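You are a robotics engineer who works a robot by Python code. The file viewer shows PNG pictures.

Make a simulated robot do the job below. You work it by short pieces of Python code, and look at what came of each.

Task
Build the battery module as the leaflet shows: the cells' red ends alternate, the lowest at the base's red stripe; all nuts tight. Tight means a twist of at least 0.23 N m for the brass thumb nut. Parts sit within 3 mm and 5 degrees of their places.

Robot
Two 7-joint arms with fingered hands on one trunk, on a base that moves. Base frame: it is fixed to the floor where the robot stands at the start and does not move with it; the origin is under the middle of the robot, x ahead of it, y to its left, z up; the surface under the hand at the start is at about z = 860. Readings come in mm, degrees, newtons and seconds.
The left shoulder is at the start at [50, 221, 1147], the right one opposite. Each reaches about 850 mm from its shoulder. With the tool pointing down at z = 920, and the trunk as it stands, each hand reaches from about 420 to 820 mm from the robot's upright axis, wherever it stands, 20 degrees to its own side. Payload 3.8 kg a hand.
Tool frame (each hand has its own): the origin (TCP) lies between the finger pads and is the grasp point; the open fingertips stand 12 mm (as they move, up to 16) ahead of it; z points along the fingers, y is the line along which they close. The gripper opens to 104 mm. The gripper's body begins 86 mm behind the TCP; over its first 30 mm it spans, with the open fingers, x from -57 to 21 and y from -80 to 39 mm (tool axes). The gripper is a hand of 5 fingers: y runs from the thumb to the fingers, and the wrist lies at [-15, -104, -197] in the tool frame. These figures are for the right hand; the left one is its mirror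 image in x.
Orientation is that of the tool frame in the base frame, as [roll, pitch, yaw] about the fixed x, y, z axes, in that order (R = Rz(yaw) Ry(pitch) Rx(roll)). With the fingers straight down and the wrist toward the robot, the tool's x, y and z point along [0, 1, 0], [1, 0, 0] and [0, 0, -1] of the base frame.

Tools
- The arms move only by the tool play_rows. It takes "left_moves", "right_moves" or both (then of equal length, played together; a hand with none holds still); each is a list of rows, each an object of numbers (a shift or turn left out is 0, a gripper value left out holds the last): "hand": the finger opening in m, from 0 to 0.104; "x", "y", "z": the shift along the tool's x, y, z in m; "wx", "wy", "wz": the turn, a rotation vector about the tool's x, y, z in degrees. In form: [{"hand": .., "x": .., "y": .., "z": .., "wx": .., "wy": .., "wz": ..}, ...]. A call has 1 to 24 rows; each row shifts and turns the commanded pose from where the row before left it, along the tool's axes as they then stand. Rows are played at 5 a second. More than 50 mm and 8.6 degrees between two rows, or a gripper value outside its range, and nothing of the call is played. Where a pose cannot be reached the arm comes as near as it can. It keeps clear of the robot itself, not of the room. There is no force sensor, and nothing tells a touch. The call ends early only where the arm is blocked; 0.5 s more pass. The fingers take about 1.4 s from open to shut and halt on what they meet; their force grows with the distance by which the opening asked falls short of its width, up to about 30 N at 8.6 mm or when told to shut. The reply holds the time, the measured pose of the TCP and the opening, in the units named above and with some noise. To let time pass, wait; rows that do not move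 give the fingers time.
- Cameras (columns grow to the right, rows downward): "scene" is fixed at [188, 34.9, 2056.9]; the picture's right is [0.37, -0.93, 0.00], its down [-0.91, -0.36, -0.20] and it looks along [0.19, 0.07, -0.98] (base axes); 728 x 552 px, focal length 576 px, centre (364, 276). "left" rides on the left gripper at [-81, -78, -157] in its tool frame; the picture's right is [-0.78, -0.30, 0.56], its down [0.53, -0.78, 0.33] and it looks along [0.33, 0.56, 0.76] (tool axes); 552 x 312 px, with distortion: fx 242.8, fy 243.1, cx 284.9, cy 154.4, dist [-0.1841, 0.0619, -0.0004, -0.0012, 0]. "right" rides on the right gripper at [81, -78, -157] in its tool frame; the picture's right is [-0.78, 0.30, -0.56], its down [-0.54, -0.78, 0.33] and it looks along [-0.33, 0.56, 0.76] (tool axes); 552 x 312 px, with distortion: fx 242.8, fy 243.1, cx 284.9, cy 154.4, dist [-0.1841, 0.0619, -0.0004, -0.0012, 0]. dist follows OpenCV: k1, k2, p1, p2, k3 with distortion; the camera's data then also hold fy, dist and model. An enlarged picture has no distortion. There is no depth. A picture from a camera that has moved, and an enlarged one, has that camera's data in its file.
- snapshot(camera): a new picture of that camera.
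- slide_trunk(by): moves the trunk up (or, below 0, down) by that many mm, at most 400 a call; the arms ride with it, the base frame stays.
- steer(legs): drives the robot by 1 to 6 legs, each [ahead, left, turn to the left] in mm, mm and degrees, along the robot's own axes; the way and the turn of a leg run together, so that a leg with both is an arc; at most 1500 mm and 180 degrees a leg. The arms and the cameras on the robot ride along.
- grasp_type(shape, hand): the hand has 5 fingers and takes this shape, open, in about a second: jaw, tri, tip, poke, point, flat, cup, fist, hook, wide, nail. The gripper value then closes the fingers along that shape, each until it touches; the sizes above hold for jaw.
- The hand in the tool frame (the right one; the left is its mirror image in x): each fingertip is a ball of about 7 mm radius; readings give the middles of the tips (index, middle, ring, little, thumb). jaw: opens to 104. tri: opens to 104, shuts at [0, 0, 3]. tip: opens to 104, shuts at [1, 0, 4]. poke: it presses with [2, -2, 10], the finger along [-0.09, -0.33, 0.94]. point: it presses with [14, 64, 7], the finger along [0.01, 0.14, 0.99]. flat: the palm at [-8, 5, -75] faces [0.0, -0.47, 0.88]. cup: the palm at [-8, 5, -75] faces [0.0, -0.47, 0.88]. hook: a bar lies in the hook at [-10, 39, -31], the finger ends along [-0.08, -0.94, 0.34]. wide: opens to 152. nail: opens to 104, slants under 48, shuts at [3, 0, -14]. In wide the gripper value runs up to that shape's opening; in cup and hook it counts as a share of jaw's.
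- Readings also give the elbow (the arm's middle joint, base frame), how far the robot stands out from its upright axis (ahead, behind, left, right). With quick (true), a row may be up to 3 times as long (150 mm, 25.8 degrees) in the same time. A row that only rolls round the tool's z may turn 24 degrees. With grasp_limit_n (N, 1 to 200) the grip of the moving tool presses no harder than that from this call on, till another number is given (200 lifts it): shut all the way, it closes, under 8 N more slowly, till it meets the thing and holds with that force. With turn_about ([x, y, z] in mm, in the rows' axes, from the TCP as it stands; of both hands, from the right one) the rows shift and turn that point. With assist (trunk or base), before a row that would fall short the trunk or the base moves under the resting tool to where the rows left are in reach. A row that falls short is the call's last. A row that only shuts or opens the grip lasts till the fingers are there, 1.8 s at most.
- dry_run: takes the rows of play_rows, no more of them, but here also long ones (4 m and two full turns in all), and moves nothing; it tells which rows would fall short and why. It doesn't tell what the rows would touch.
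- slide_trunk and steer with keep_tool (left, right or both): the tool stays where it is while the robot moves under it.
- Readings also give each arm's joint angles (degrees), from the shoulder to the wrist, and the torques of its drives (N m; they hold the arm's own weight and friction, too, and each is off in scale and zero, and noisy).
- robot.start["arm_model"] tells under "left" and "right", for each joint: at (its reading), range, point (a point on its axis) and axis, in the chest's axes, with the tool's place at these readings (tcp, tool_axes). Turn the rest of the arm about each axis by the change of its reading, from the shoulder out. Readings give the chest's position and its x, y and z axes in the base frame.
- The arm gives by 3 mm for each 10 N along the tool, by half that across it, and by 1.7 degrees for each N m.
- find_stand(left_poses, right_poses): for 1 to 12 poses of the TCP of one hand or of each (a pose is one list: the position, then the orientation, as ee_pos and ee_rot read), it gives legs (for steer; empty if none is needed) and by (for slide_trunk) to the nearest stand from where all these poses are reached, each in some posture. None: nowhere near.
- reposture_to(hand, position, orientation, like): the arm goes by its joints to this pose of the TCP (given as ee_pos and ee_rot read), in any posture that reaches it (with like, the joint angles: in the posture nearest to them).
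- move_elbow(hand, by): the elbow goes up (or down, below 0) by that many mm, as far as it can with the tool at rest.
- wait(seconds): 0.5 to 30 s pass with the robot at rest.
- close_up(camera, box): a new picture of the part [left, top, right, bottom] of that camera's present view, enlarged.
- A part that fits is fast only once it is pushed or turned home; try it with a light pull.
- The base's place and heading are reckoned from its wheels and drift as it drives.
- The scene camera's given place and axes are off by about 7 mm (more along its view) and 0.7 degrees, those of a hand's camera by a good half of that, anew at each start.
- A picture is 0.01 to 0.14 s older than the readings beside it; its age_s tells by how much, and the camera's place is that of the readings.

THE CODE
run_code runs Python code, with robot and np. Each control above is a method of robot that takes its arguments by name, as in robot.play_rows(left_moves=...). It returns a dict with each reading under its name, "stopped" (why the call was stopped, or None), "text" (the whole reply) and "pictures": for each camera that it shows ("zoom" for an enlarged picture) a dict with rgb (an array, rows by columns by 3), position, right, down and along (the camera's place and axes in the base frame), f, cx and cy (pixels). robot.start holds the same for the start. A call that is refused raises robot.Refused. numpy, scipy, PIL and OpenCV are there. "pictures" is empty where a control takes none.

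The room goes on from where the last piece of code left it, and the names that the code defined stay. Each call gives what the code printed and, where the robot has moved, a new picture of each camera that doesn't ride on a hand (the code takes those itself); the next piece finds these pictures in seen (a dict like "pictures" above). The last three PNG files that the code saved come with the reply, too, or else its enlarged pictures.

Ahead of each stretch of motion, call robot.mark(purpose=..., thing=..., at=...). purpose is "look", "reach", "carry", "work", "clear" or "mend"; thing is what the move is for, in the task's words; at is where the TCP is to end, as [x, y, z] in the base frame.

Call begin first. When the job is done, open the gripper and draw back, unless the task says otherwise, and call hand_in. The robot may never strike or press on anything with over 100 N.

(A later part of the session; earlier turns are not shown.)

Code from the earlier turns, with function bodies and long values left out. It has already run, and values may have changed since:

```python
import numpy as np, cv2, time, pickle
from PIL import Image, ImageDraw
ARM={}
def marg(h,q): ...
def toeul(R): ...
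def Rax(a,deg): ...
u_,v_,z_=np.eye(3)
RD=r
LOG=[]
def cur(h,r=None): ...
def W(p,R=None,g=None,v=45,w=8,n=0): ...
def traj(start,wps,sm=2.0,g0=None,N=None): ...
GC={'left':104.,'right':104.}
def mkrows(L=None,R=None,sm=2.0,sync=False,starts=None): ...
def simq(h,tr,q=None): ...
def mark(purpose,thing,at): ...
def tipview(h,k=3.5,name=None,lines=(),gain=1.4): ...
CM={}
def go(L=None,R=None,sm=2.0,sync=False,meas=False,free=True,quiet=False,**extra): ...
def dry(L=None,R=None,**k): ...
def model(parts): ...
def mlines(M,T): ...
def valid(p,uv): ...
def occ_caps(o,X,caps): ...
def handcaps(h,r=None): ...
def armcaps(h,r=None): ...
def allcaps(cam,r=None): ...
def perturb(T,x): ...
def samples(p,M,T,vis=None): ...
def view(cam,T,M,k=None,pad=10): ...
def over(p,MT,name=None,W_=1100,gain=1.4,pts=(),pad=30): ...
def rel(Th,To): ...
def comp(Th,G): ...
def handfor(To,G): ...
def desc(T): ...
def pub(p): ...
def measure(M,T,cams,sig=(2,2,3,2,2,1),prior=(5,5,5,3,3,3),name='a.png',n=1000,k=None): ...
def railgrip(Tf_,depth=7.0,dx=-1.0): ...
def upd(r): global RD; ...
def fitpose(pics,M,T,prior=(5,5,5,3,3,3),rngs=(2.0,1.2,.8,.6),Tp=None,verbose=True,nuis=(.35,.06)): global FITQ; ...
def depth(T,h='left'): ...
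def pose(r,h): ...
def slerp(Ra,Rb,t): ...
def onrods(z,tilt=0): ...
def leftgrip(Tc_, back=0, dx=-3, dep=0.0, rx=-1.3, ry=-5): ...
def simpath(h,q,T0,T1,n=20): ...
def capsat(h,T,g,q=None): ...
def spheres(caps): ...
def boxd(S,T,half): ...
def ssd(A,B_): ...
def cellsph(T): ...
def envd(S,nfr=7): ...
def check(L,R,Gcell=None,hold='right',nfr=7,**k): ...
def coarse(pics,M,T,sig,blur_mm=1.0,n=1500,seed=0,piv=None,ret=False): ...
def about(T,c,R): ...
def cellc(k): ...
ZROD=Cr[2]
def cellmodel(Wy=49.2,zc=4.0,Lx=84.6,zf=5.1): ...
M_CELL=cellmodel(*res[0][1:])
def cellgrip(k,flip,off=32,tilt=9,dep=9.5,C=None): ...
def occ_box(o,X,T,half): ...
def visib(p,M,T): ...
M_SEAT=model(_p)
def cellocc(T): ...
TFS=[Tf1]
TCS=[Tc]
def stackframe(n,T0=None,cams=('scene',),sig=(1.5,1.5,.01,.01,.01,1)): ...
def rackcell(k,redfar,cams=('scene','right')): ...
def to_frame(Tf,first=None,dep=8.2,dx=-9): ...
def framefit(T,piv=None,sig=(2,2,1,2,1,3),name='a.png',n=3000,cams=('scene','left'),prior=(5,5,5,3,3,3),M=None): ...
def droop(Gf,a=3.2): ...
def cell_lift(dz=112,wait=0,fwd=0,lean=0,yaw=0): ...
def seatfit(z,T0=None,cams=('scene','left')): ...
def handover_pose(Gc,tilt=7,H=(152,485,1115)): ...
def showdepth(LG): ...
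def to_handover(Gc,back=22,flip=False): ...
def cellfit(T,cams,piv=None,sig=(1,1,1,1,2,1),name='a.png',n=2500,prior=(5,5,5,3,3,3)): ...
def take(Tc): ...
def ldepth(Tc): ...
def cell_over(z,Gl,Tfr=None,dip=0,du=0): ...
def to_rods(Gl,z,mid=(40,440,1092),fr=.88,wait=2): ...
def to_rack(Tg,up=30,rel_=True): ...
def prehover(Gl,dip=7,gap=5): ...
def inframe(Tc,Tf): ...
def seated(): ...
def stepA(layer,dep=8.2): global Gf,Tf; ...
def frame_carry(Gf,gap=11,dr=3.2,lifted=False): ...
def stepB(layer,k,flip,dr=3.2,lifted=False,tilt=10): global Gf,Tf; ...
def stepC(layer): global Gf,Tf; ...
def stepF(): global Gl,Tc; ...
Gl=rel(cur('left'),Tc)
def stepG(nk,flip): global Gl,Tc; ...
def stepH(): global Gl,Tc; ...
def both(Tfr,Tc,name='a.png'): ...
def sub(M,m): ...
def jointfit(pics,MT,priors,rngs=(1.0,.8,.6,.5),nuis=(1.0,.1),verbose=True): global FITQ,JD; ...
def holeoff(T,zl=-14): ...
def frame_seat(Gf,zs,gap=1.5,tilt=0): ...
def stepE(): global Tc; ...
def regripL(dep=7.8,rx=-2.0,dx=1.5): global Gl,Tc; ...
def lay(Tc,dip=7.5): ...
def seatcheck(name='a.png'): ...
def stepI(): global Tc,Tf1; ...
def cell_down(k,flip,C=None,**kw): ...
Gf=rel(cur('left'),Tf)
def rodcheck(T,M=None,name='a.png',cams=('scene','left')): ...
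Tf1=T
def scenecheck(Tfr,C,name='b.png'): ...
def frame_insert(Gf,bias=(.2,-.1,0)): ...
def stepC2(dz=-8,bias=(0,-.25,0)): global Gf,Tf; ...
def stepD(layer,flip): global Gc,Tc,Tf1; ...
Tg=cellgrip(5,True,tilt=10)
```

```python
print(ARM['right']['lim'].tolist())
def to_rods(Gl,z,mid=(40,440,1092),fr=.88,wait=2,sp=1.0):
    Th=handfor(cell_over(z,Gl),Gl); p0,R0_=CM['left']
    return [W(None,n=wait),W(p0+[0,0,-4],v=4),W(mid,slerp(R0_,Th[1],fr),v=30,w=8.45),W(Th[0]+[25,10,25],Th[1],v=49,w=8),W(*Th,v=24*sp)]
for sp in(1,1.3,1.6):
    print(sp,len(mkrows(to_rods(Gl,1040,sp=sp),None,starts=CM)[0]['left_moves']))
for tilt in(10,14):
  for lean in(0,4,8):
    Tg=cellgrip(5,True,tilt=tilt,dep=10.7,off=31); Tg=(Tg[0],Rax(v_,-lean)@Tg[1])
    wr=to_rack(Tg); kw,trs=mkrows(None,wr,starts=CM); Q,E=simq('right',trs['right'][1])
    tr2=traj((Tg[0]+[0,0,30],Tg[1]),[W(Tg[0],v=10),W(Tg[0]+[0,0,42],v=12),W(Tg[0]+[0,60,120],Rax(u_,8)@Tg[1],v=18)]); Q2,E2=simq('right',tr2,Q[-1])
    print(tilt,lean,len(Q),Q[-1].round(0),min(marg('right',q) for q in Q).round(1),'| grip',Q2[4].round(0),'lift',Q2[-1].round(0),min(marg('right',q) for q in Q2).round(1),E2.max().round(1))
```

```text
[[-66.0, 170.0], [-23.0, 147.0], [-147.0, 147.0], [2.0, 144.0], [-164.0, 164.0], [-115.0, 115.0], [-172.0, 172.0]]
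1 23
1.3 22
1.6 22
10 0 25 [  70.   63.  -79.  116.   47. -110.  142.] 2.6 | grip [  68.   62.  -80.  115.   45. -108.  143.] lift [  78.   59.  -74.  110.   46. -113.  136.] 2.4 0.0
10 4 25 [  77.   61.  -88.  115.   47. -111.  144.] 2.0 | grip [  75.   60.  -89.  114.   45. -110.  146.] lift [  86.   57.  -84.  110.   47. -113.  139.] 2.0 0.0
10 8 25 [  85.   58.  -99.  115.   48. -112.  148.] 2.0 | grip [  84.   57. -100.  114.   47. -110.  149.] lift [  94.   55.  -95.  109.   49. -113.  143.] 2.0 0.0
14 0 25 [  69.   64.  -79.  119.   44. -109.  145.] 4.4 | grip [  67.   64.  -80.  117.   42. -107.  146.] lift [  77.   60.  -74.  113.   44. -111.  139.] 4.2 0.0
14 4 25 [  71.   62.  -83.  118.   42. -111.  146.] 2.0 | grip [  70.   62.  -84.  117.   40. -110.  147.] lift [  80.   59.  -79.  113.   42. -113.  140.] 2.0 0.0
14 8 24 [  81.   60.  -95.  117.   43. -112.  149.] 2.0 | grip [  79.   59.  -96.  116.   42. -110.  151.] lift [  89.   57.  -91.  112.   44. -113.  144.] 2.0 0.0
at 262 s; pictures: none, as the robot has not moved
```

```python
def to_rack(Tg,up=30,rel_=True):
    p0,R0_=CM['right']; pm=p0+(Tg[0]-p0)*.5; pm[2]=p0[2]+10
    return ([W(None,g=24,n=.01),W(None,n=2)] if rel_ else [])+[W(p0+[0,0,38],v=15),W(pm,slerp(R0_,Tg[1],.38),v=30,w=7.5),W(Tg[0]+[-10,10,up+45],slerp(R0_,Tg[1],.95),18,v=33,w=7.5),W(Tg[0]+[0,0,up],Tg[1],v=20)]
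for tilt in(10,12):
  for lean in(0,-3,-6):
    Tg=cellgrip(5,True,tilt=tilt,dep=10.7,off=31); Tg=(Tg[0],Rax(v_,-lean)@Tg[1])
    wr=to_rack(Tg); kw,trs=mkrows(None,wr,starts=CM); Q,E=simq('right',trs['right'][1])
    tr2=traj((Tg[0]+[0,0,30],Tg[1]),[W(Tg[0],v=10),W(Tg[0]+[0,0,42],v=12),W(Tg[0]+[0,60,120],Rax(u_,8)@Tg[1],v=18)]); Q2,E2=simq('right',tr2,Q[-1])
    print(tilt,lean,len(Q),Q[-1].round(0),min(marg('right',q) for q in Q).round(1),'| grip',Q2[4].round(0),'lift',Q2[-1].round(0),min(marg('right',q) for q in Q2).round(1),E2.max().round(1))
Tg=cellgrip(5,True,tilt=11,dep=10.7,off=31); Tg=(Tg[0],Rax(v_,3)@Tg[1])
dry(to_rods(Gl,1040),to_rack(Tg));
```

```text
10 0 22 [  70.   63.  -79.  116.   47. -110.  142.] 2.6 | grip [  68.   62.  -80.  115.   45. -108.  143.] lift [  79.   59.  -74.  110.   46. -113.  136.] 2.5 0.0
10 -3 22 [  70.   64.  -78.  116.   49. -108.  141.] 4.7 | grip [  68.   64.  -79.  115.   47. -106.  142.] lift [  78.   60.  -73.  110.   49. -110.  136.] 4.6 0.0
10 -6 22 [  70.   66.  -77.  116.   51. -105.  141.] 6.8 | grip [  68.   65.  -78.  115.   50. -103.  142.] lift [  78.   61.  -72.  110.   51. -108.  136.] 6.9 0.0
12 0 22 [  69.   63.  -79.  117.   45. -109.  143.] 3.5 | grip [  68.   63.  -80.  116.   44. -107.  144.] lift [  78.   59.  -74.  111.   45. -112.  138.] 3.4 0.0
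12 -3 22 [  69.   65.  -78.  117.   48. -107.  143.] 5.6 | grip [  68.   64.  -79.  116.   46. -105.  144.] lift [  78.   61.  -73.  112.   48. -109.  138.] 5.6 0.0
12 -6 22 [  69.   67.  -77.  117.   50. -104.  142.] 7.8 | grip [  67.   66.  -78.  117.   48. -102.  143.] lift [  77.   62.  -72.  112.   50. -107.  137.] 7.9 0.0
rows 23 ['every row is in reach']
at 262 s; pictures: scene
```

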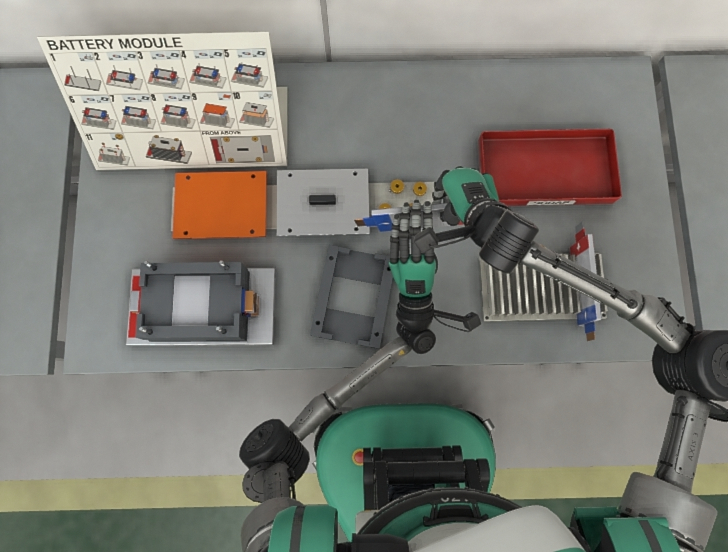

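```python
_cellgrip0=cellgrip
def cellgrip(k,flip,**kw):
    p,R=_cellgrip0(k,flip,**kw)
    return (p,Rax(v_,2)@R) if flip else (p,R)
stepG(5,True)
```

```text
left rows 23 [ -6.  57.  26. 107.  67. -73.   1.] marg 16.0 minj6 49.0 step 17.0 e 0.0
right rows 23 [  70.   64.  -78.  116.   48. -109.  141.] marg 4.0 minj6 78.0 step 6.0 e 0.0
{'hands': (7, 1), 'l_rods': (51, 18), 'r_rack': (7, 21), 'cell_other': (3, 2), 'c_rods': (28, 22)}
left rows 23 t 268.1 at [-289.6  379.3 1038.6] err [-1.2   0.1   1.42] [0.02 0.25 0.15] m-c [-1.1  0.1  1.1] g 95.5 q [-6, 57, 26, 107, 67, -73, 2]
right rows 23 t 268.1 at [496.2 370.2 990.8] err [-0.01  2.01 -0.15] [ 0.02 -0.18  0.24] m-c [-0.1  1.6 -0.1] g 17.7 q [69, 64, -78, 116, 48, -109, 141]
fit [('scene', 127, 'in 0.99'), ('left', 117, 'in 0.91')] sd [0.09 0.09 0.32 0.17 0.08 0.04] dk [[0.64, 0.2, -0.14, -0.02, 0.01, 0.01]]
p [-291.47  381.13 1037.15] rpy [-0.13  3.84 -1.3 ]
L [[8.9, 54.9, 2.6], [-8.8, 55.0, -1.3], [-26.2, 54.3, -0.5], [-42.1, 49.0, 12.5], [1.7, -56.6, -3.9]] [ 2.4  6.3  5.5 -7.5  8.9]
[2.12 1.74 1.28] [177.31  -9.77 179.48] [[-82.1, -51.0, 60.9], [-82.3, 49.0, 61.1], [87.5, -50.6, 72.3], [87.3, 49.4, 72.5]]
at 268 s; pictures: scene, a.png
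```

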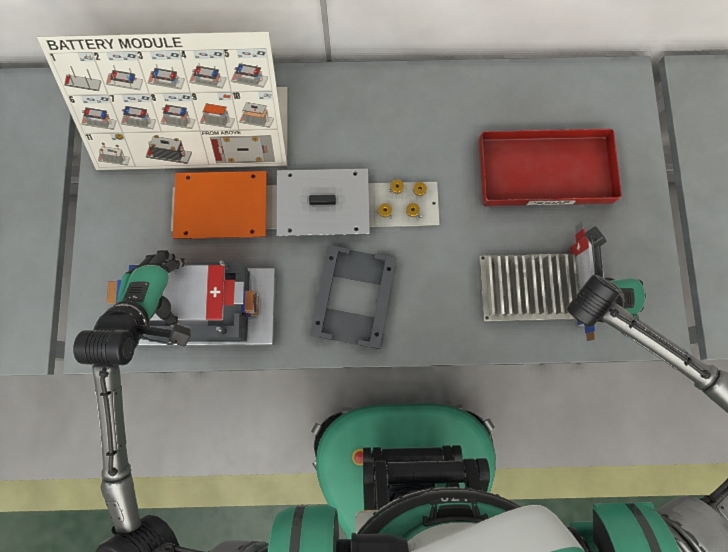

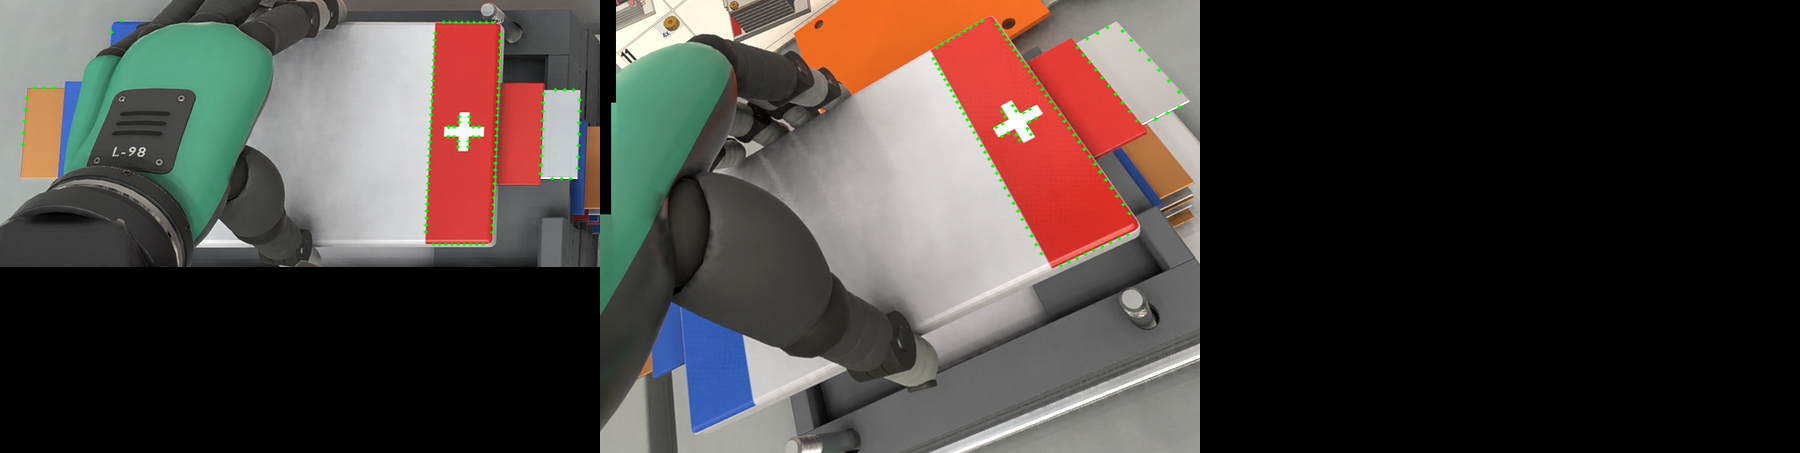

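```python
Tf1=(Tf1[0]+[-.35,0,-.8],Tf1[1]); TFS[-1]=Tf1
stepH()
```

```text
left rows 6 t 269.8 at [-285.9  377.3  985.6] err [ 1.19 -1.1  -0.76] [ 0.15 -0.25  0.14] m-c [ 1.  -0.9 -0.6] g 95.8 q [-10, 53, 24, 108, 60, -67, 0]
fit [('scene', 131, 'in 1.00'), ('left', 117, 'in 0.91')] sd [0.1  0.09 0.35 0.2  0.1  0.04] dk [[1.04, 0.15, -0.15, -0.01, 0.02, -0.02]]
p [-288.09  379.14  984.44] rpy [ 0.35  6.92 -1.15]
L [[9.3, 54.9, 2.3], [-7.1, 52.9, -1.0], [-24.8, 53.6, -0.9], [-41.8, 49.1, 12.1], [1.9, -56.6, -3.9]] [ 2.7  6.   5.9 -7.1  8.9]
[2.32 1.73 1.08] [177.51  -9.94 179.38] [[-85.1, -49.3, 4.9], [-85.5, 50.7, 4.3], [83.7, -48.5, 25.4], [83.3, 51.5, 24.7]]
at 270 s; pictures: scene, a.png
```

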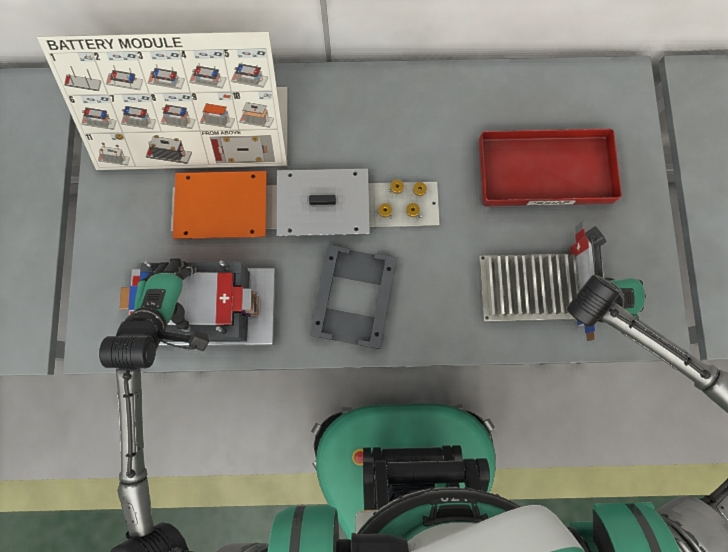

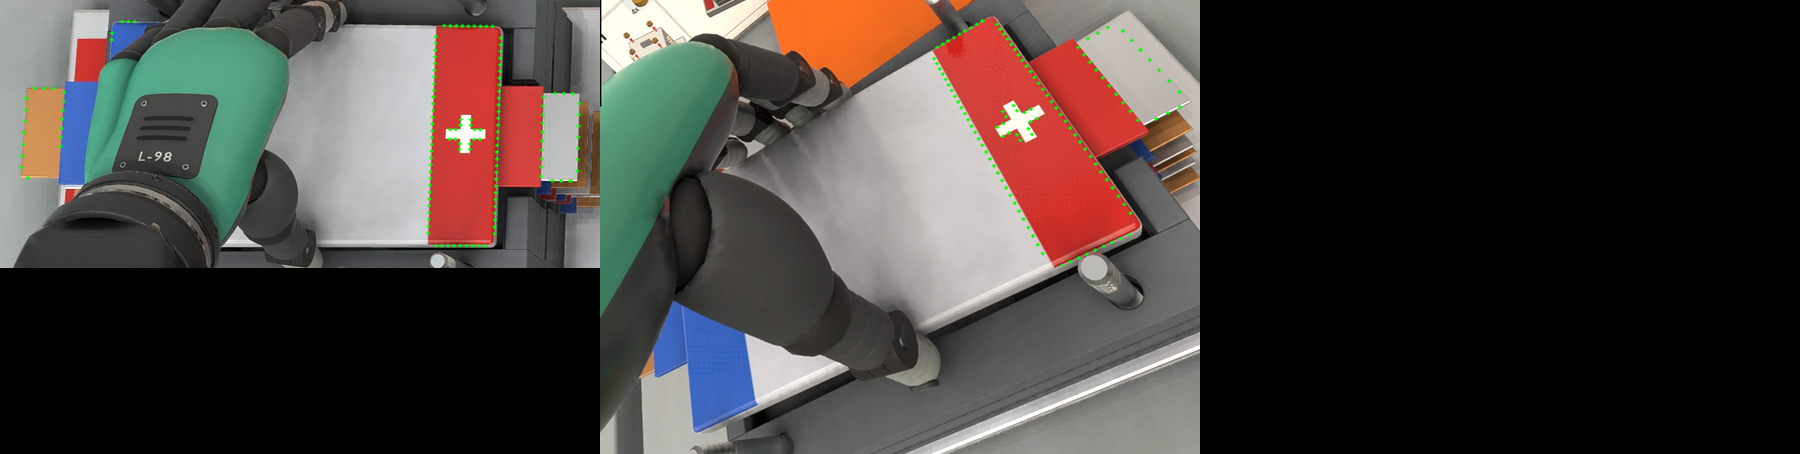

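```python
stepI()
```

```text
low end -3.0 move [-0.7  1.1 -6.7] [-0.3  0.6 -0.2] via [-0.7  1.1 -1.7]
left rows 10 t 273.0 at [-287.5  380.4  979.9] err [-0.91  2.05  1.02] [-0.26  0.4  -0.25] m-c [0.1 1.2 0.4] g 107.1 q [-9, 54, 22, 107, 60, -67, 0]
joint [('scene', 0, 101, '0.99'), ('scene', 1, 125, '0.89'), ('left', 0, 124, '0.91'), ('left', 1, 124, '0.79')] cost 54.5 dk [[0.3, -0.23, 0.35, -0.09, -0.02, 0.01]]
p [-290.38  380.91  964.8 ] rpy [  0.01   0.01 178.28] p [-291.24  382.98  959.16] rpy [ 0.57  0.1  -1.85] [[-84.2, -51.9, -10.3], [-83.9, 48.1, -11.3], [85.8, -52.3, -10.0], [86.1, 47.7, -11.0]]
joint [('scene', 0, 102, '0.99'), ('scene', 1, 125, '0.89'), ('left', 0, 123, '0.95'), ('left', 1, 124, '0.63')] cost 71.6 dk [[0.75, 1.29, -1.49, -0.11, 0.02, -0.01]]
p [-290.53  381.14  964.42] rpy [  0.02   0.01 178.3 ] p [-291.13  382.8   959.51] rpy [ 0.41  0.11 -1.82] [[-84.4, -51.5, -9.7], [-84.2, 48.5, -10.4], [85.6, -51.8, -9.4], [85.8, 48.1, -10.1]]
cells 6
at 273 s; pictures: scene, a.png
```

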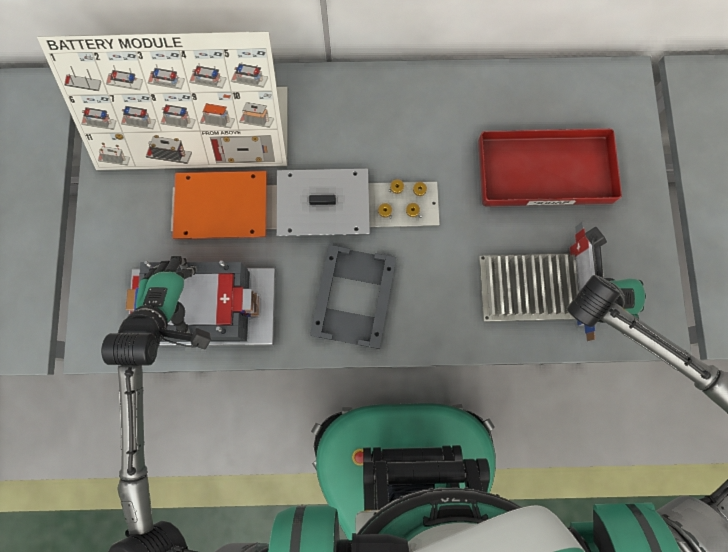

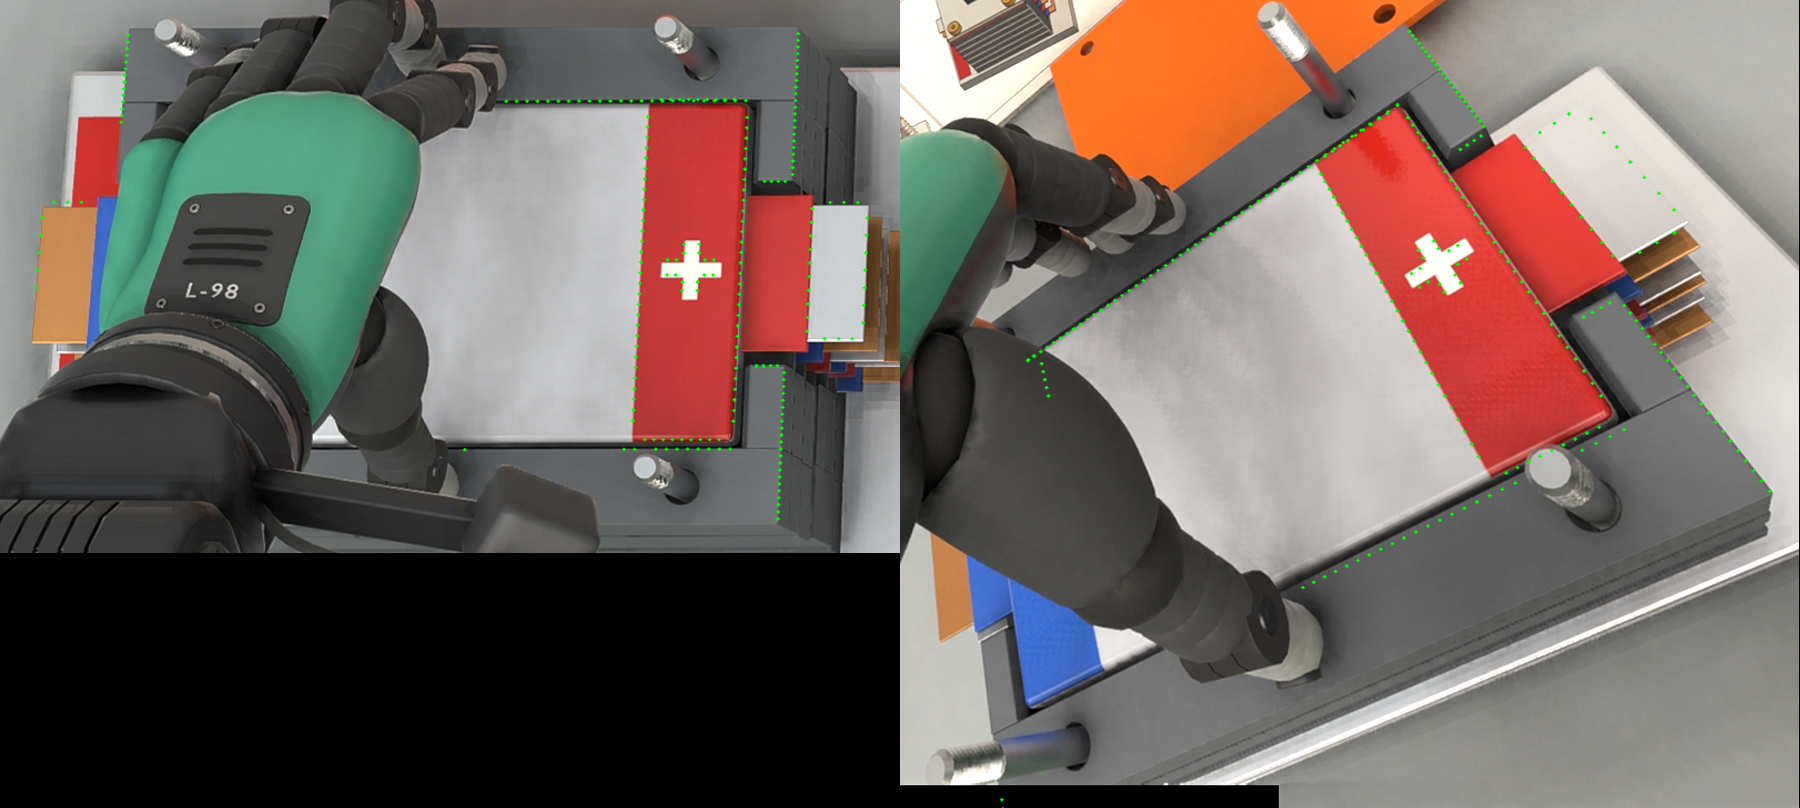

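```python
Tk,_=rackcell(5,True)
RGX,RGY=1.5,-5
stepA(7,dep=7.7)
scenecheck(Tf1,(TCS[-1][0]+[.2,-1,0],TCS[-1][1]));
```

```text
fit [('scene', 107, 'in 0.93'), ('right', 118, 'in 0.62')] sd [0.17 0.09 0.41 0.11 0.09 0.05] dk [[-0.58, -0.69, -0.3, -0.02, -0.01, 0.04]]
p [494.66 400.6  917.92] rpy [90.05  0.44 89.48] off [-0.91 -0.17  0.4 ] top [-0.86  0.22  0.4 ]
fit [('scene', 80, 'in 1.00')] sd [0.05 0.06 0.19 0.02 0.02 0.03] dk []
fit [('scene', 316, 'in 0.93')] sd [0.02 0.05 0.18 0.02 0.02 0.02] dk []
p [ 26.7  393.24 875.39] rpy [-0.    0.02 77.32]
left rows 19 [ 40.  25. -43.  80.  77. -87. -68.] marg 26.0 minj6 68.0 step 9.0 e 0.0
right rows 19 [  69.   64.  -78.  116.   48. -109.  141.] marg 6.0 minj6 109.0 step 0.0 e 0.0
{'l_rods': (15, 0), 'l_stack': (-16, 18), 'l_table': (-5, 18), 'r_rack': (7, 0)}
left rows 19 t 277.3 at [ 86.4 370.1 871.9] err [ 1.01 -1.05  0.95] [-0.1  -0.07 -0.2 ] m-c [ 0.8 -0.7  0.7] g 40.0 q [40, 25, -42, 80, 76, -87, -68]
[[-16.3, -90.0, -7.6], [-0.8, -89.0, -8.3], [17.0, -91.9, -6.7], [33.9, -93.3, 4.4], [-9.7, -35.4, -5.3]]
left t 278.8 g 18.8 tips [[-5.8, 14.3, 4.1], [10.7, 14.3, 4.1], [28.8, 12.9, 1.3], [41.6, 12.0, -11.9], [0.3, -22.3, 2.9]] at [ 88.  371.4 872.8]
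fit [('scene', 109, 'in 0.97'), ('left', 80, 'in 0.95')] sd [0.05 0.06 0.48 0.16 0.28 0.03] dk [[0.29, 0.88, 0.08, 0.0, -0.0, 0.01]]
p [ 25.49 394.13 872.31] rpy [-0.14  0.19 77.53]
G [  8.28 -65.93   1.38] [178.45   4.74  -0.47] [[-14.9, -80.0, -3.7], [1.5, -80.1, -5.0], [19.8, -78.9, -3.7], [33.7, -78.5, 8.4], [-8.4, -43.5, -2.0]]
joint [('scene', 0, 331, '1.00'), ('scene', 1, 230, '0.92')] cost 52.9 dk []
p [-290.43  380.92  964.81] rpy [  0.01   0.01 178.34] p [-289.69  380.98  964.52] rpy [ 0.31 -0.6  -1.82] [[-85.9, -49.9, -4.1], [-85.6, 50.1, -4.7], [84.1, -50.4, -5.9], [84.3, 49.6, -6.4]]
at 279 s; pictures: scene, a.png, b.png
```

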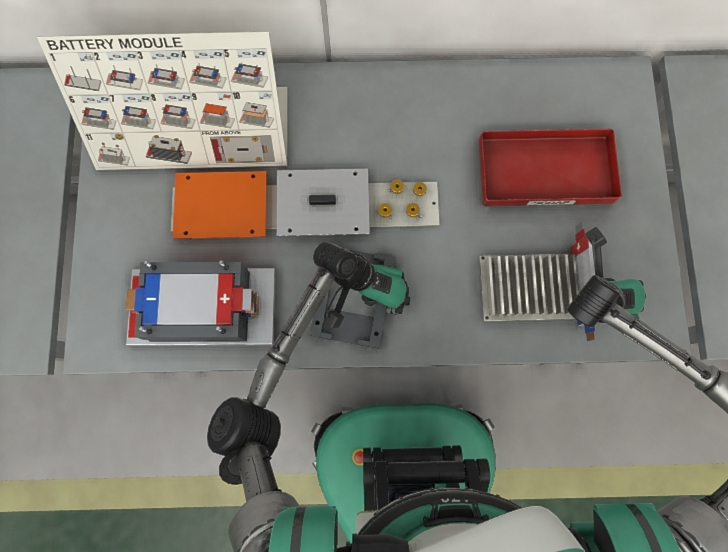

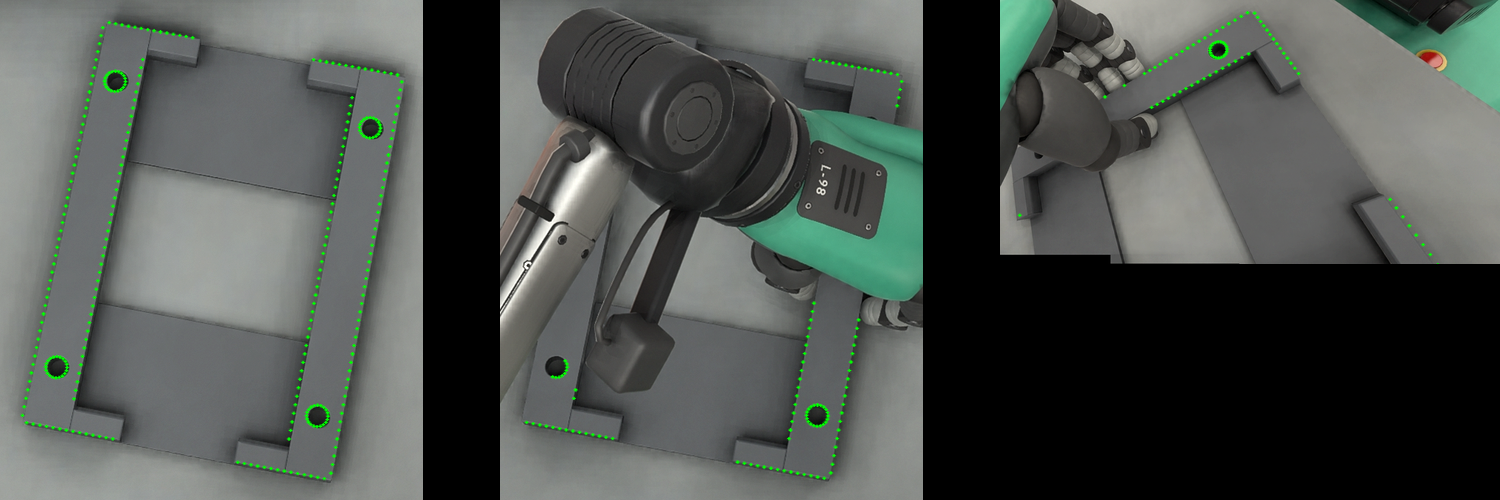

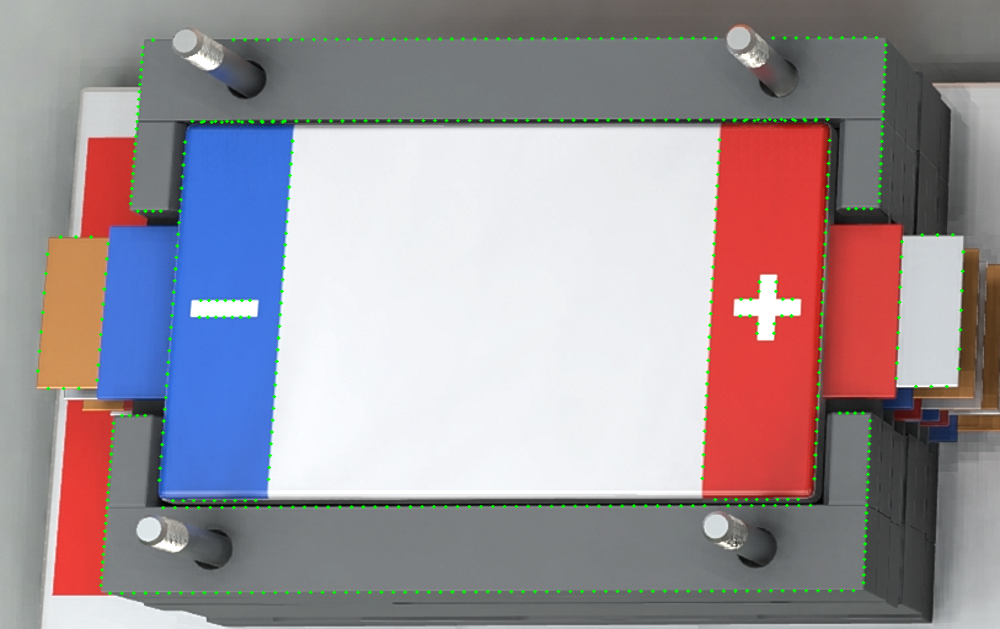

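```python
Image.fromarray(tipview('left',k=4,gain=1.8)).save('a.png')
print(RD['left_joint torques'] if 'left_joint torques' in RD else [k for k in RD])
for r in LOG[-3:]: print(r['t'],r.get('left_joint torques',r.get('left_torques')),r['left_ee_pos'])
Ms=dict(X=np.vstack([M_SEAT['X'],M_SEAT['X']*[1.3,1,1]])); V=[view('scene',Tf1,Ms)]
Mx=sub(M_CELL,(np.abs(M_CELL['T'][:,1])>.9)&(np.abs(np.abs(M_CELL['X'][:,0])-84.6)>.1)|(np.abs(M_CELL['X'][:,1])<21))
for z0 in(958.3,964):
    C0=(np.array([-291.3+(z0-958.3)*.28,382-(z0-958.3)*.17,z0]),Rax(z_,-1.8))
    T,C=jointfit(V,[(M_SEAT,Tf1),(Mx,C0)],[(3,3,.05,.02,.02,2),(3,3,6,.05,.05,2)],rngs=(.8,.5,.5,.4)); print(desc(T),desc(C),inframe(C,T))
```

```text
[13.79, 2.63, 4.2, 2.93, -0.24, 0.08, -0.01]
273.0 [7.86, 10.92, 6.64, 3.1, -0.01, 1.01, -0.02] [236.5, 412.1, 980.0]
277.3 [12.93, 2.08, 4.4, 3.9, 0.1, 0.44, -0.09] [373.8, 65.1, 873.0]
278.8 [13.79, 2.63, 4.2, 2.93, -0.24, 0.08, -0.01] [375.5, 63.8, 872.6]
joint [('scene', 0, 329, '1.00'), ('scene', 1, 164, '1.00')] cost 38.6 dk []
p [-290.43  380.92  964.81] rpy [  0.01   0.01 178.34] p [-290.59  381.41  961.49] rpy [ 0.   -0.01 -1.76] [[-84.9, -50.4, -8.3], [-84.7, 49.6, -8.3], [85.1, -50.6, -8.3], [85.3, 49.4, -8.3]]
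joint [('scene', 0, 329, '1.00'), ('scene', 1, 164, '1.00')] cost 37.9 dk []
p [-290.43  380.92  964.81] rpy [  0.01   0.01 178.34] p [-290.55  381.39  961.61] rpy [ 0.   -0.02 -1.76] [[-84.9, -50.3, -8.2], [-84.8, 49.7, -8.2], [85.1, -50.6, -8.2], [85.2, 49.4, -8.2]]
at 279 s; pictures: a.png
```

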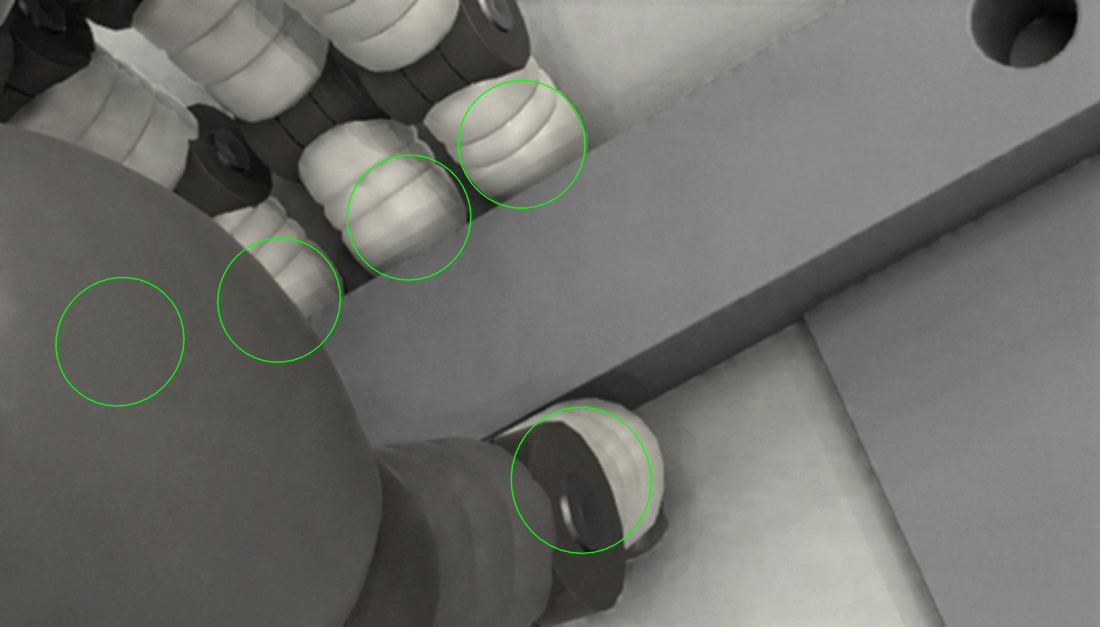

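```python
TCS[-1]=(np.array([-291.3,382,958.3]),TCS[-1][1])
p0,R0_=CM['left']; mark('carry','seventh frame',handfor(onrods(ZROD+25),Gf)[0])
go([W(p0+[0,0,3],v=1),W(p0+[0,0,18],v=6)],free=False); print(RD['left_fingertips'])
Tf,V=framefit(comp(cur('left'),droop((Gf[0]-[0,0,1.5],Gf[1]),4)),piv=cur('left')[0],sig=(2,2,2,2.5,2.5,2),name='a.png'); Gf=rel(cur('left'),Tf); print('G',Gf[0],toeul(Gf[1]),depth(Tf))
```

```text
left rows 8 t 280.7 at [ 86.6 370.7 888.8] err [ 1.05 -0.09 -0.44] [-0.14 -0.03  0.02] m-c [ 1.  -0.1 -0.4] g 12.9 q [40, 26, -41, 82, 77, -89, -66]
[[-5.3, 13.0, 3.8], [11.5, 11.6, 2.9], [27.1, 12.1, -1.3], [42.2, 8.2, -11.8], [-1.3, -18.3, 2.9]]
fit [('scene', 128, 'in 0.93'), ('left', 86, 'in 1.00')] sd [0.06 0.05 0.33 0.11 0.21 0.04] dk [[1.14, -0.1, 0.18, 0.02, -0.01, 0.03]]
p [ 22.78 389.39 885.28] rpy [-3.23  0.2  81.41]
G [  4.66 -66.29   4.76] [175.     4.84  -4.1 ] [[-15.5, -78.3, -4.6], [1.4, -78.0, -5.1], [17.2, -79.9, -2.4], [33.4, -77.9, 7.0], [-9.2, -47.5, -1.5]]
at 281 s; pictures: scene, a.png
```

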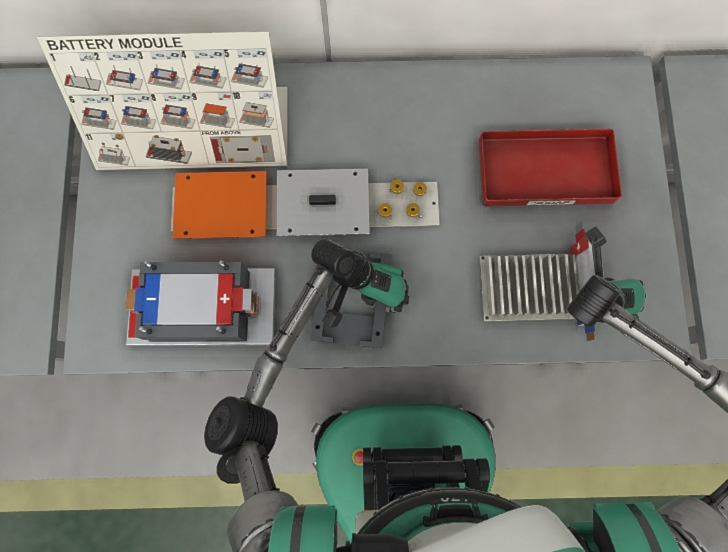

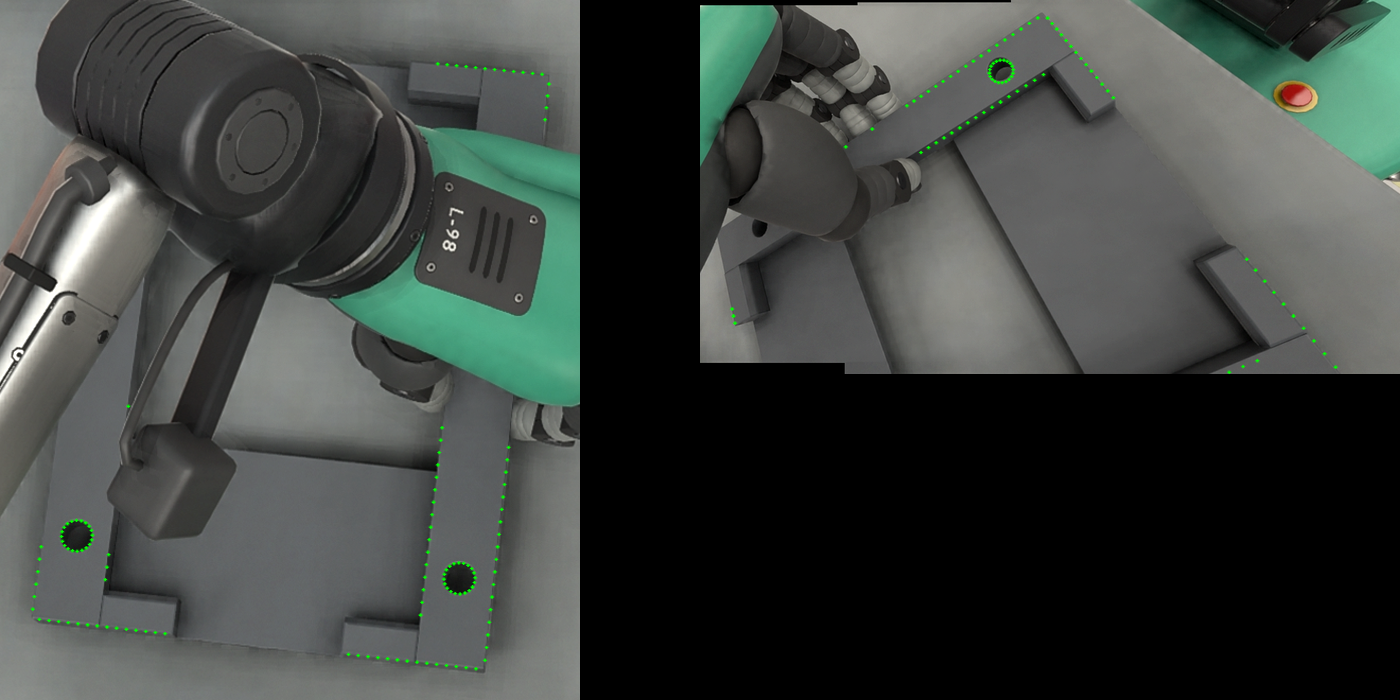

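```python
CDEP=12.0
def frame_carry(Gf,gap=12,dr=3.2,lifted=False):
    Th=handfor(onrods(ZROD+14+gap),droop(Gf,dr)); p0,R0_=CM['left']; pu=p0+[-25,8,0]; pu[2]=max(1030,p0[2]+60)
    return ([] if lifted else [W(p0+[0,0,5],v=2.5)])+[W(p0+[0,0,24],v=14),W(pu,slerp(R0_,Th[1],.15),v=32,w=7),W(Th[0]+[25,0,30],slerp(R0_,Th[1],.96),v=32,w=7),W(*Th,v=16,w=4)]
stepB(7,5,True,dr=.6,lifted=True,tilt=10)
```

```text
left rows 22 [ 30.  59.  -7.  87.  66. -78.  -1.] marg 20.0 minj6 78.0 step 6.0 e 0.0
right rows 22 [  67.   62.  -80.  114.   45. -106.  143.] marg 6.0 minj6 106.0 step 1.0 e 0.0
{'l_rods': (38, 16), 'l_stack': (18, 0), 'l_table': (18, 0), 'r_rack': (-25, 21)}
left rows 22 t 285.4 at [-280.   446.7 1036.1] err [-1.11 -0.01 -0.08] [0.21 0.03 0.26] m-c [-1.   0.1 -0.1] g 12.7 q [29, 59, -6, 88, 66, -79, -1]
right rows 22 t 285.4 at [496.5 369.3 958. ] err [ 1.11 -0.11 -0.92] [ 0.06 -0.22  0.22] m-c [ 0.9 -0.2 -0.8] g 17.6 q [66, 62, -79, 114, 45, -106, 143]
fit [('scene', 180, 'in 0.99'), ('left', 81, 'in 0.90')] sd [0.09 0.06 0.32 0.13 0.14 0.03] dk [[-0.16, 0.24, 0.55, 0.0, -0.0, 0.03]]
p [-292.63  382.6  1035.32] rpy [ -0.43   1.72 177.83]
G [  7.   -64.67   5.89] [174.27   3.12  -3.11] [[-16.4, -76.8, -4.7], [0.4, -77.8, -4.6], [15.8, -77.6, -2.1], [33.1, -75.1, 8.1], [-9.3, -45.6, -0.8]]
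R [[-25.1, 35.9, 17.4], [-41.5, 34.0, 17.9], [-57.3, 33.7, 17.8], [-75.3, 42.5, 19.9], [-31.4, 37.4, -15.5]]
off [-2.9  1.7 -0.1]
lowest hole over rod 8.4
at 285 s; pictures: scene, a.png
```

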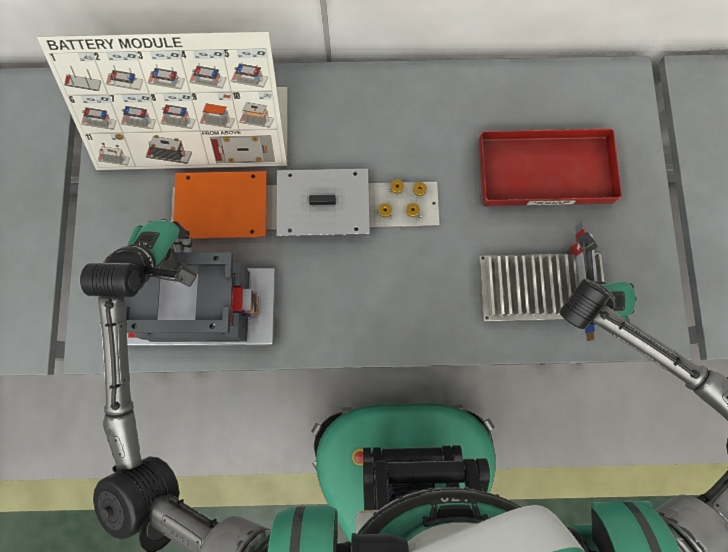

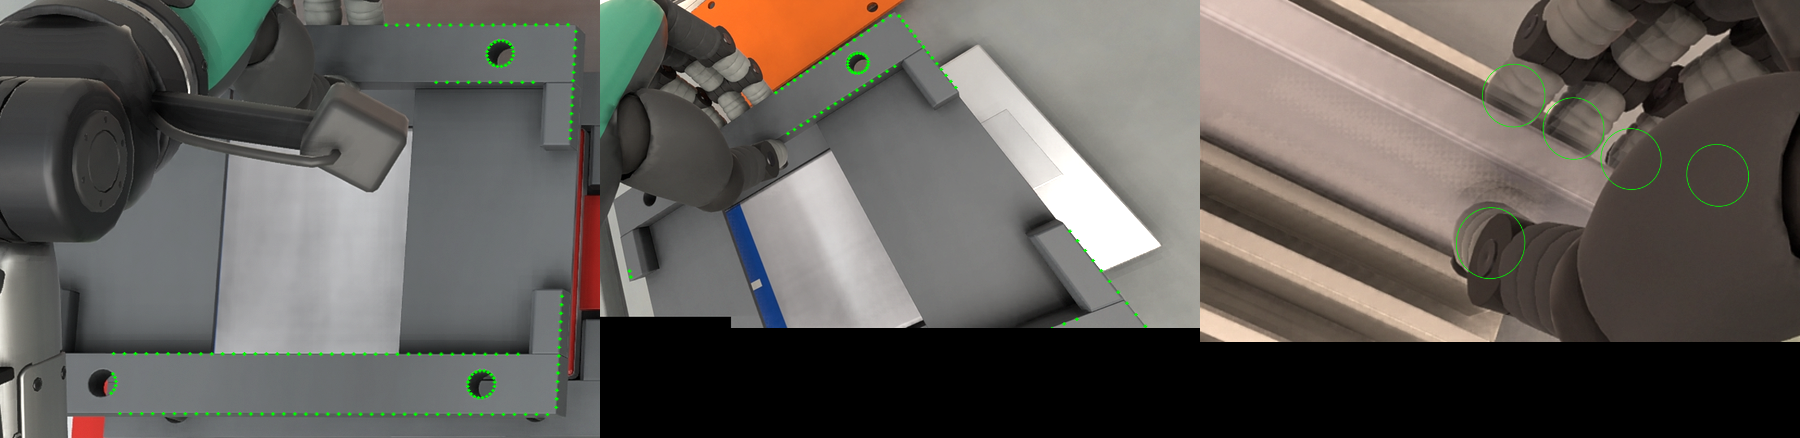

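```python
stepC(7); print(holeoff(Tf))
Image.fromarray(tipview('right')).save('c.png')
```

```text
left rows 8 t 287.3 at [-276.5  445.3 1014.2] err [1.08 0.19 0.83] [-0.35  0.03 -0.11] m-c [0.1 0.4 0.7] g 11.5 q [27, 58, -8, 89, 63, -77, 0]
right rows 8 t 287.3 at [494.8 369.7 958.1] err [-0.84  0.13 -0.68] [-0.09 -0.26  0.24] m-c [-0.8  0.1 -0.7] g 5.2 q [66, 62, -79, 114, 45, -106, 142]
[[7.5, 10.5, 3.8], [-11.4, 10.4, 3.3], [-28.5, 9.8, -0.9], [-42.4, 9.1, -12.1], [1.2, -9.6, 3.3]] 5.2
fit [('scene', 160, 'in 0.97'), ('left', 77, 'in 0.99')] sd [0.1  0.07 0.37 0.17 0.12 0.03] dk [[1.1, -0.24, -0.16, -0.01, 0.01, -0.05]]
p [-289.34  381.39 1015.29] rpy [  0.58   0.48 177.98]
G [  7.8  -64.48   5.16] [174.52   2.66  -2.71] [[-17.5, -76.2, -5.7], [-0.3, -77.4, -6.0], [15.9, -77.1, -3.9], [32.3, -76.9, 9.0], [-10.0, -45.1, -2.1]]
holes [ -9.1 -10.3  -7.9  -9.2]
[[ -0.03   0.88  -9.09]
 [  0.98   0.85 -10.34]
 [ -0.07  -0.24  -7.9 ]
 [  0.94  -0.28  -9.15]]
at 287 s; pictures: scene, b.png, c.png
```

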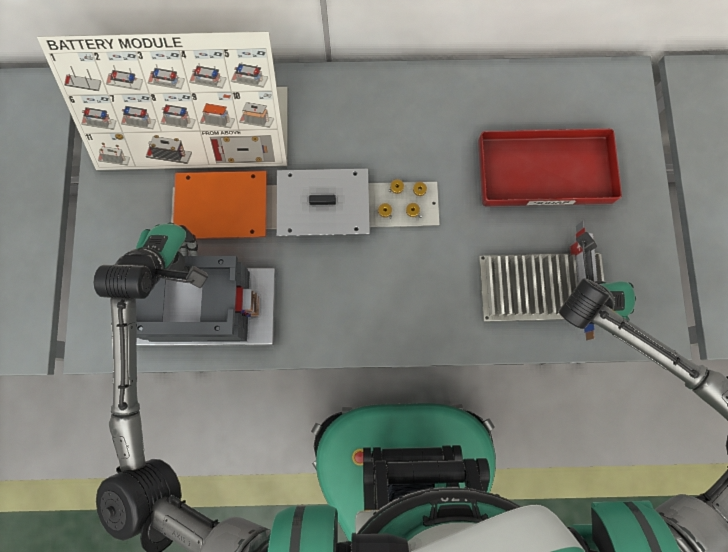

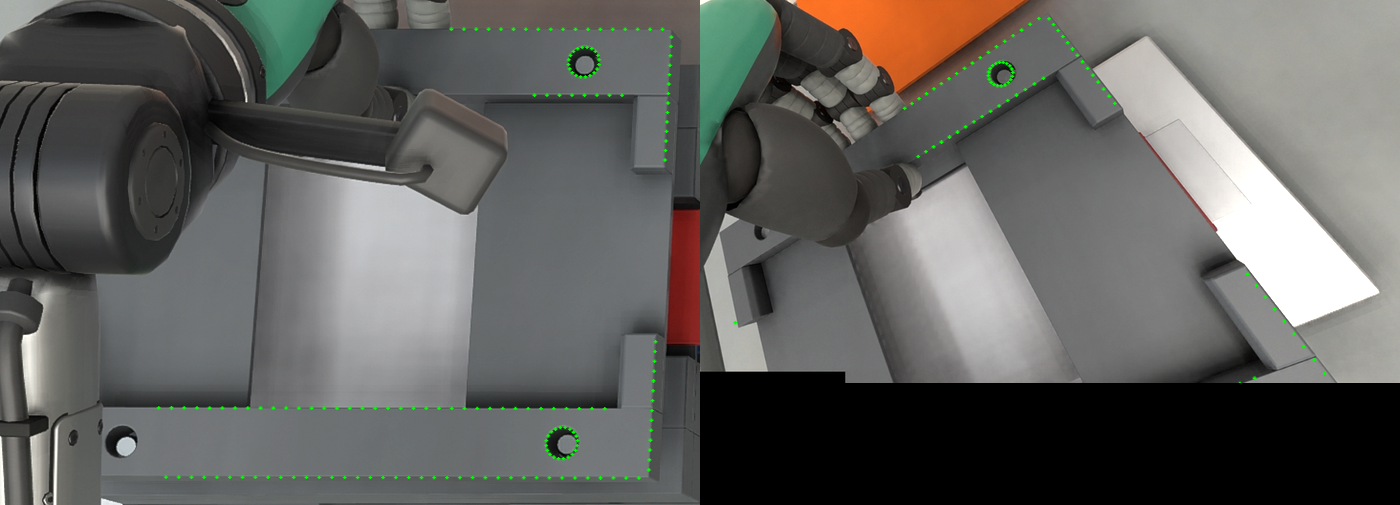

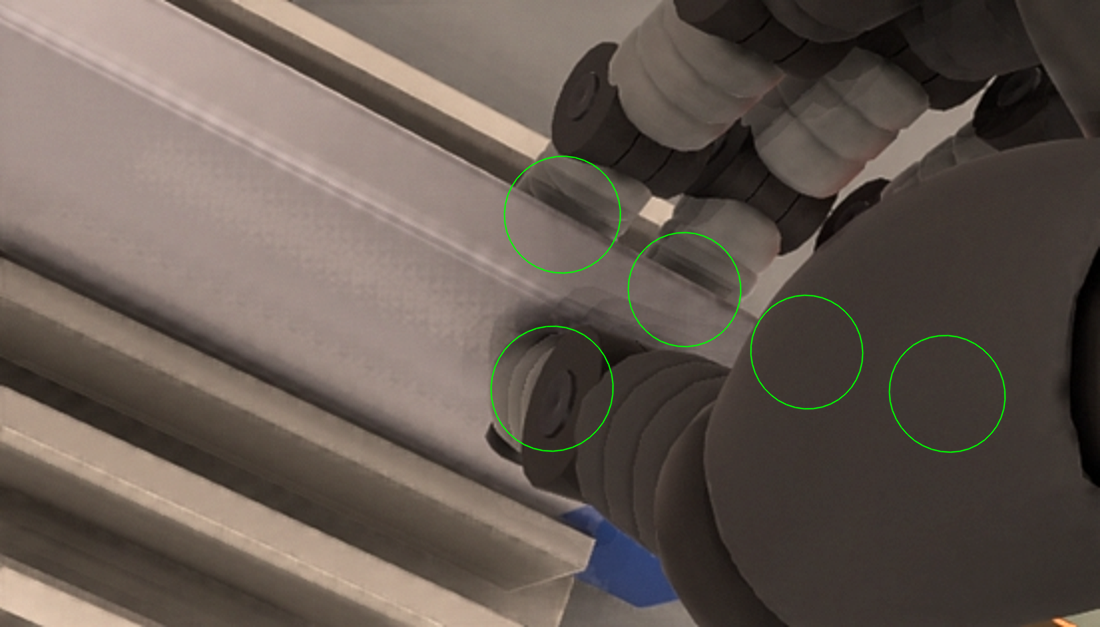

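```python
stepC2(bias=(.3,-.25,0))
```

```text
left rows 6 t 288.9 at [-277.4  444.8 1001.1] err [-0.32  0.12 -0.83] [-0.   -0.07 -0.4 ] m-c [-0.3  0.5 -0.1] g 12.3 q [25, 58, -7, 89, 62, -74, 0]
fit [('scene', 165, 'in 0.90'), ('left', 77, 'in 0.94')] sd [0.09 0.07 0.35 0.16 0.12 0.03] dk [[0.76, -0.02, -0.03, -0.01, 0.01, -0.03]]
p [-290.31  380.78 1001.15] rpy [ -0.39   0.08 177.88]
G [  7.97 -64.57   5.58] [174.13   2.66  -2.55] [[-17.4, -76.4, -5.8], [-0.2, -77.5, -6.2], [15.9, -77.1, -4.1], [31.4, -76.1, 8.1], [-9.5, -45.5, -1.8]]
[[ -1.19   0.64 -23.79]
 [  0.03   0.6  -22.93]
 [ -1.24  -0.73 -23.59]
 [ -0.02  -0.78 -22.73]]
at 289 s; pictures: scene, b.png
```

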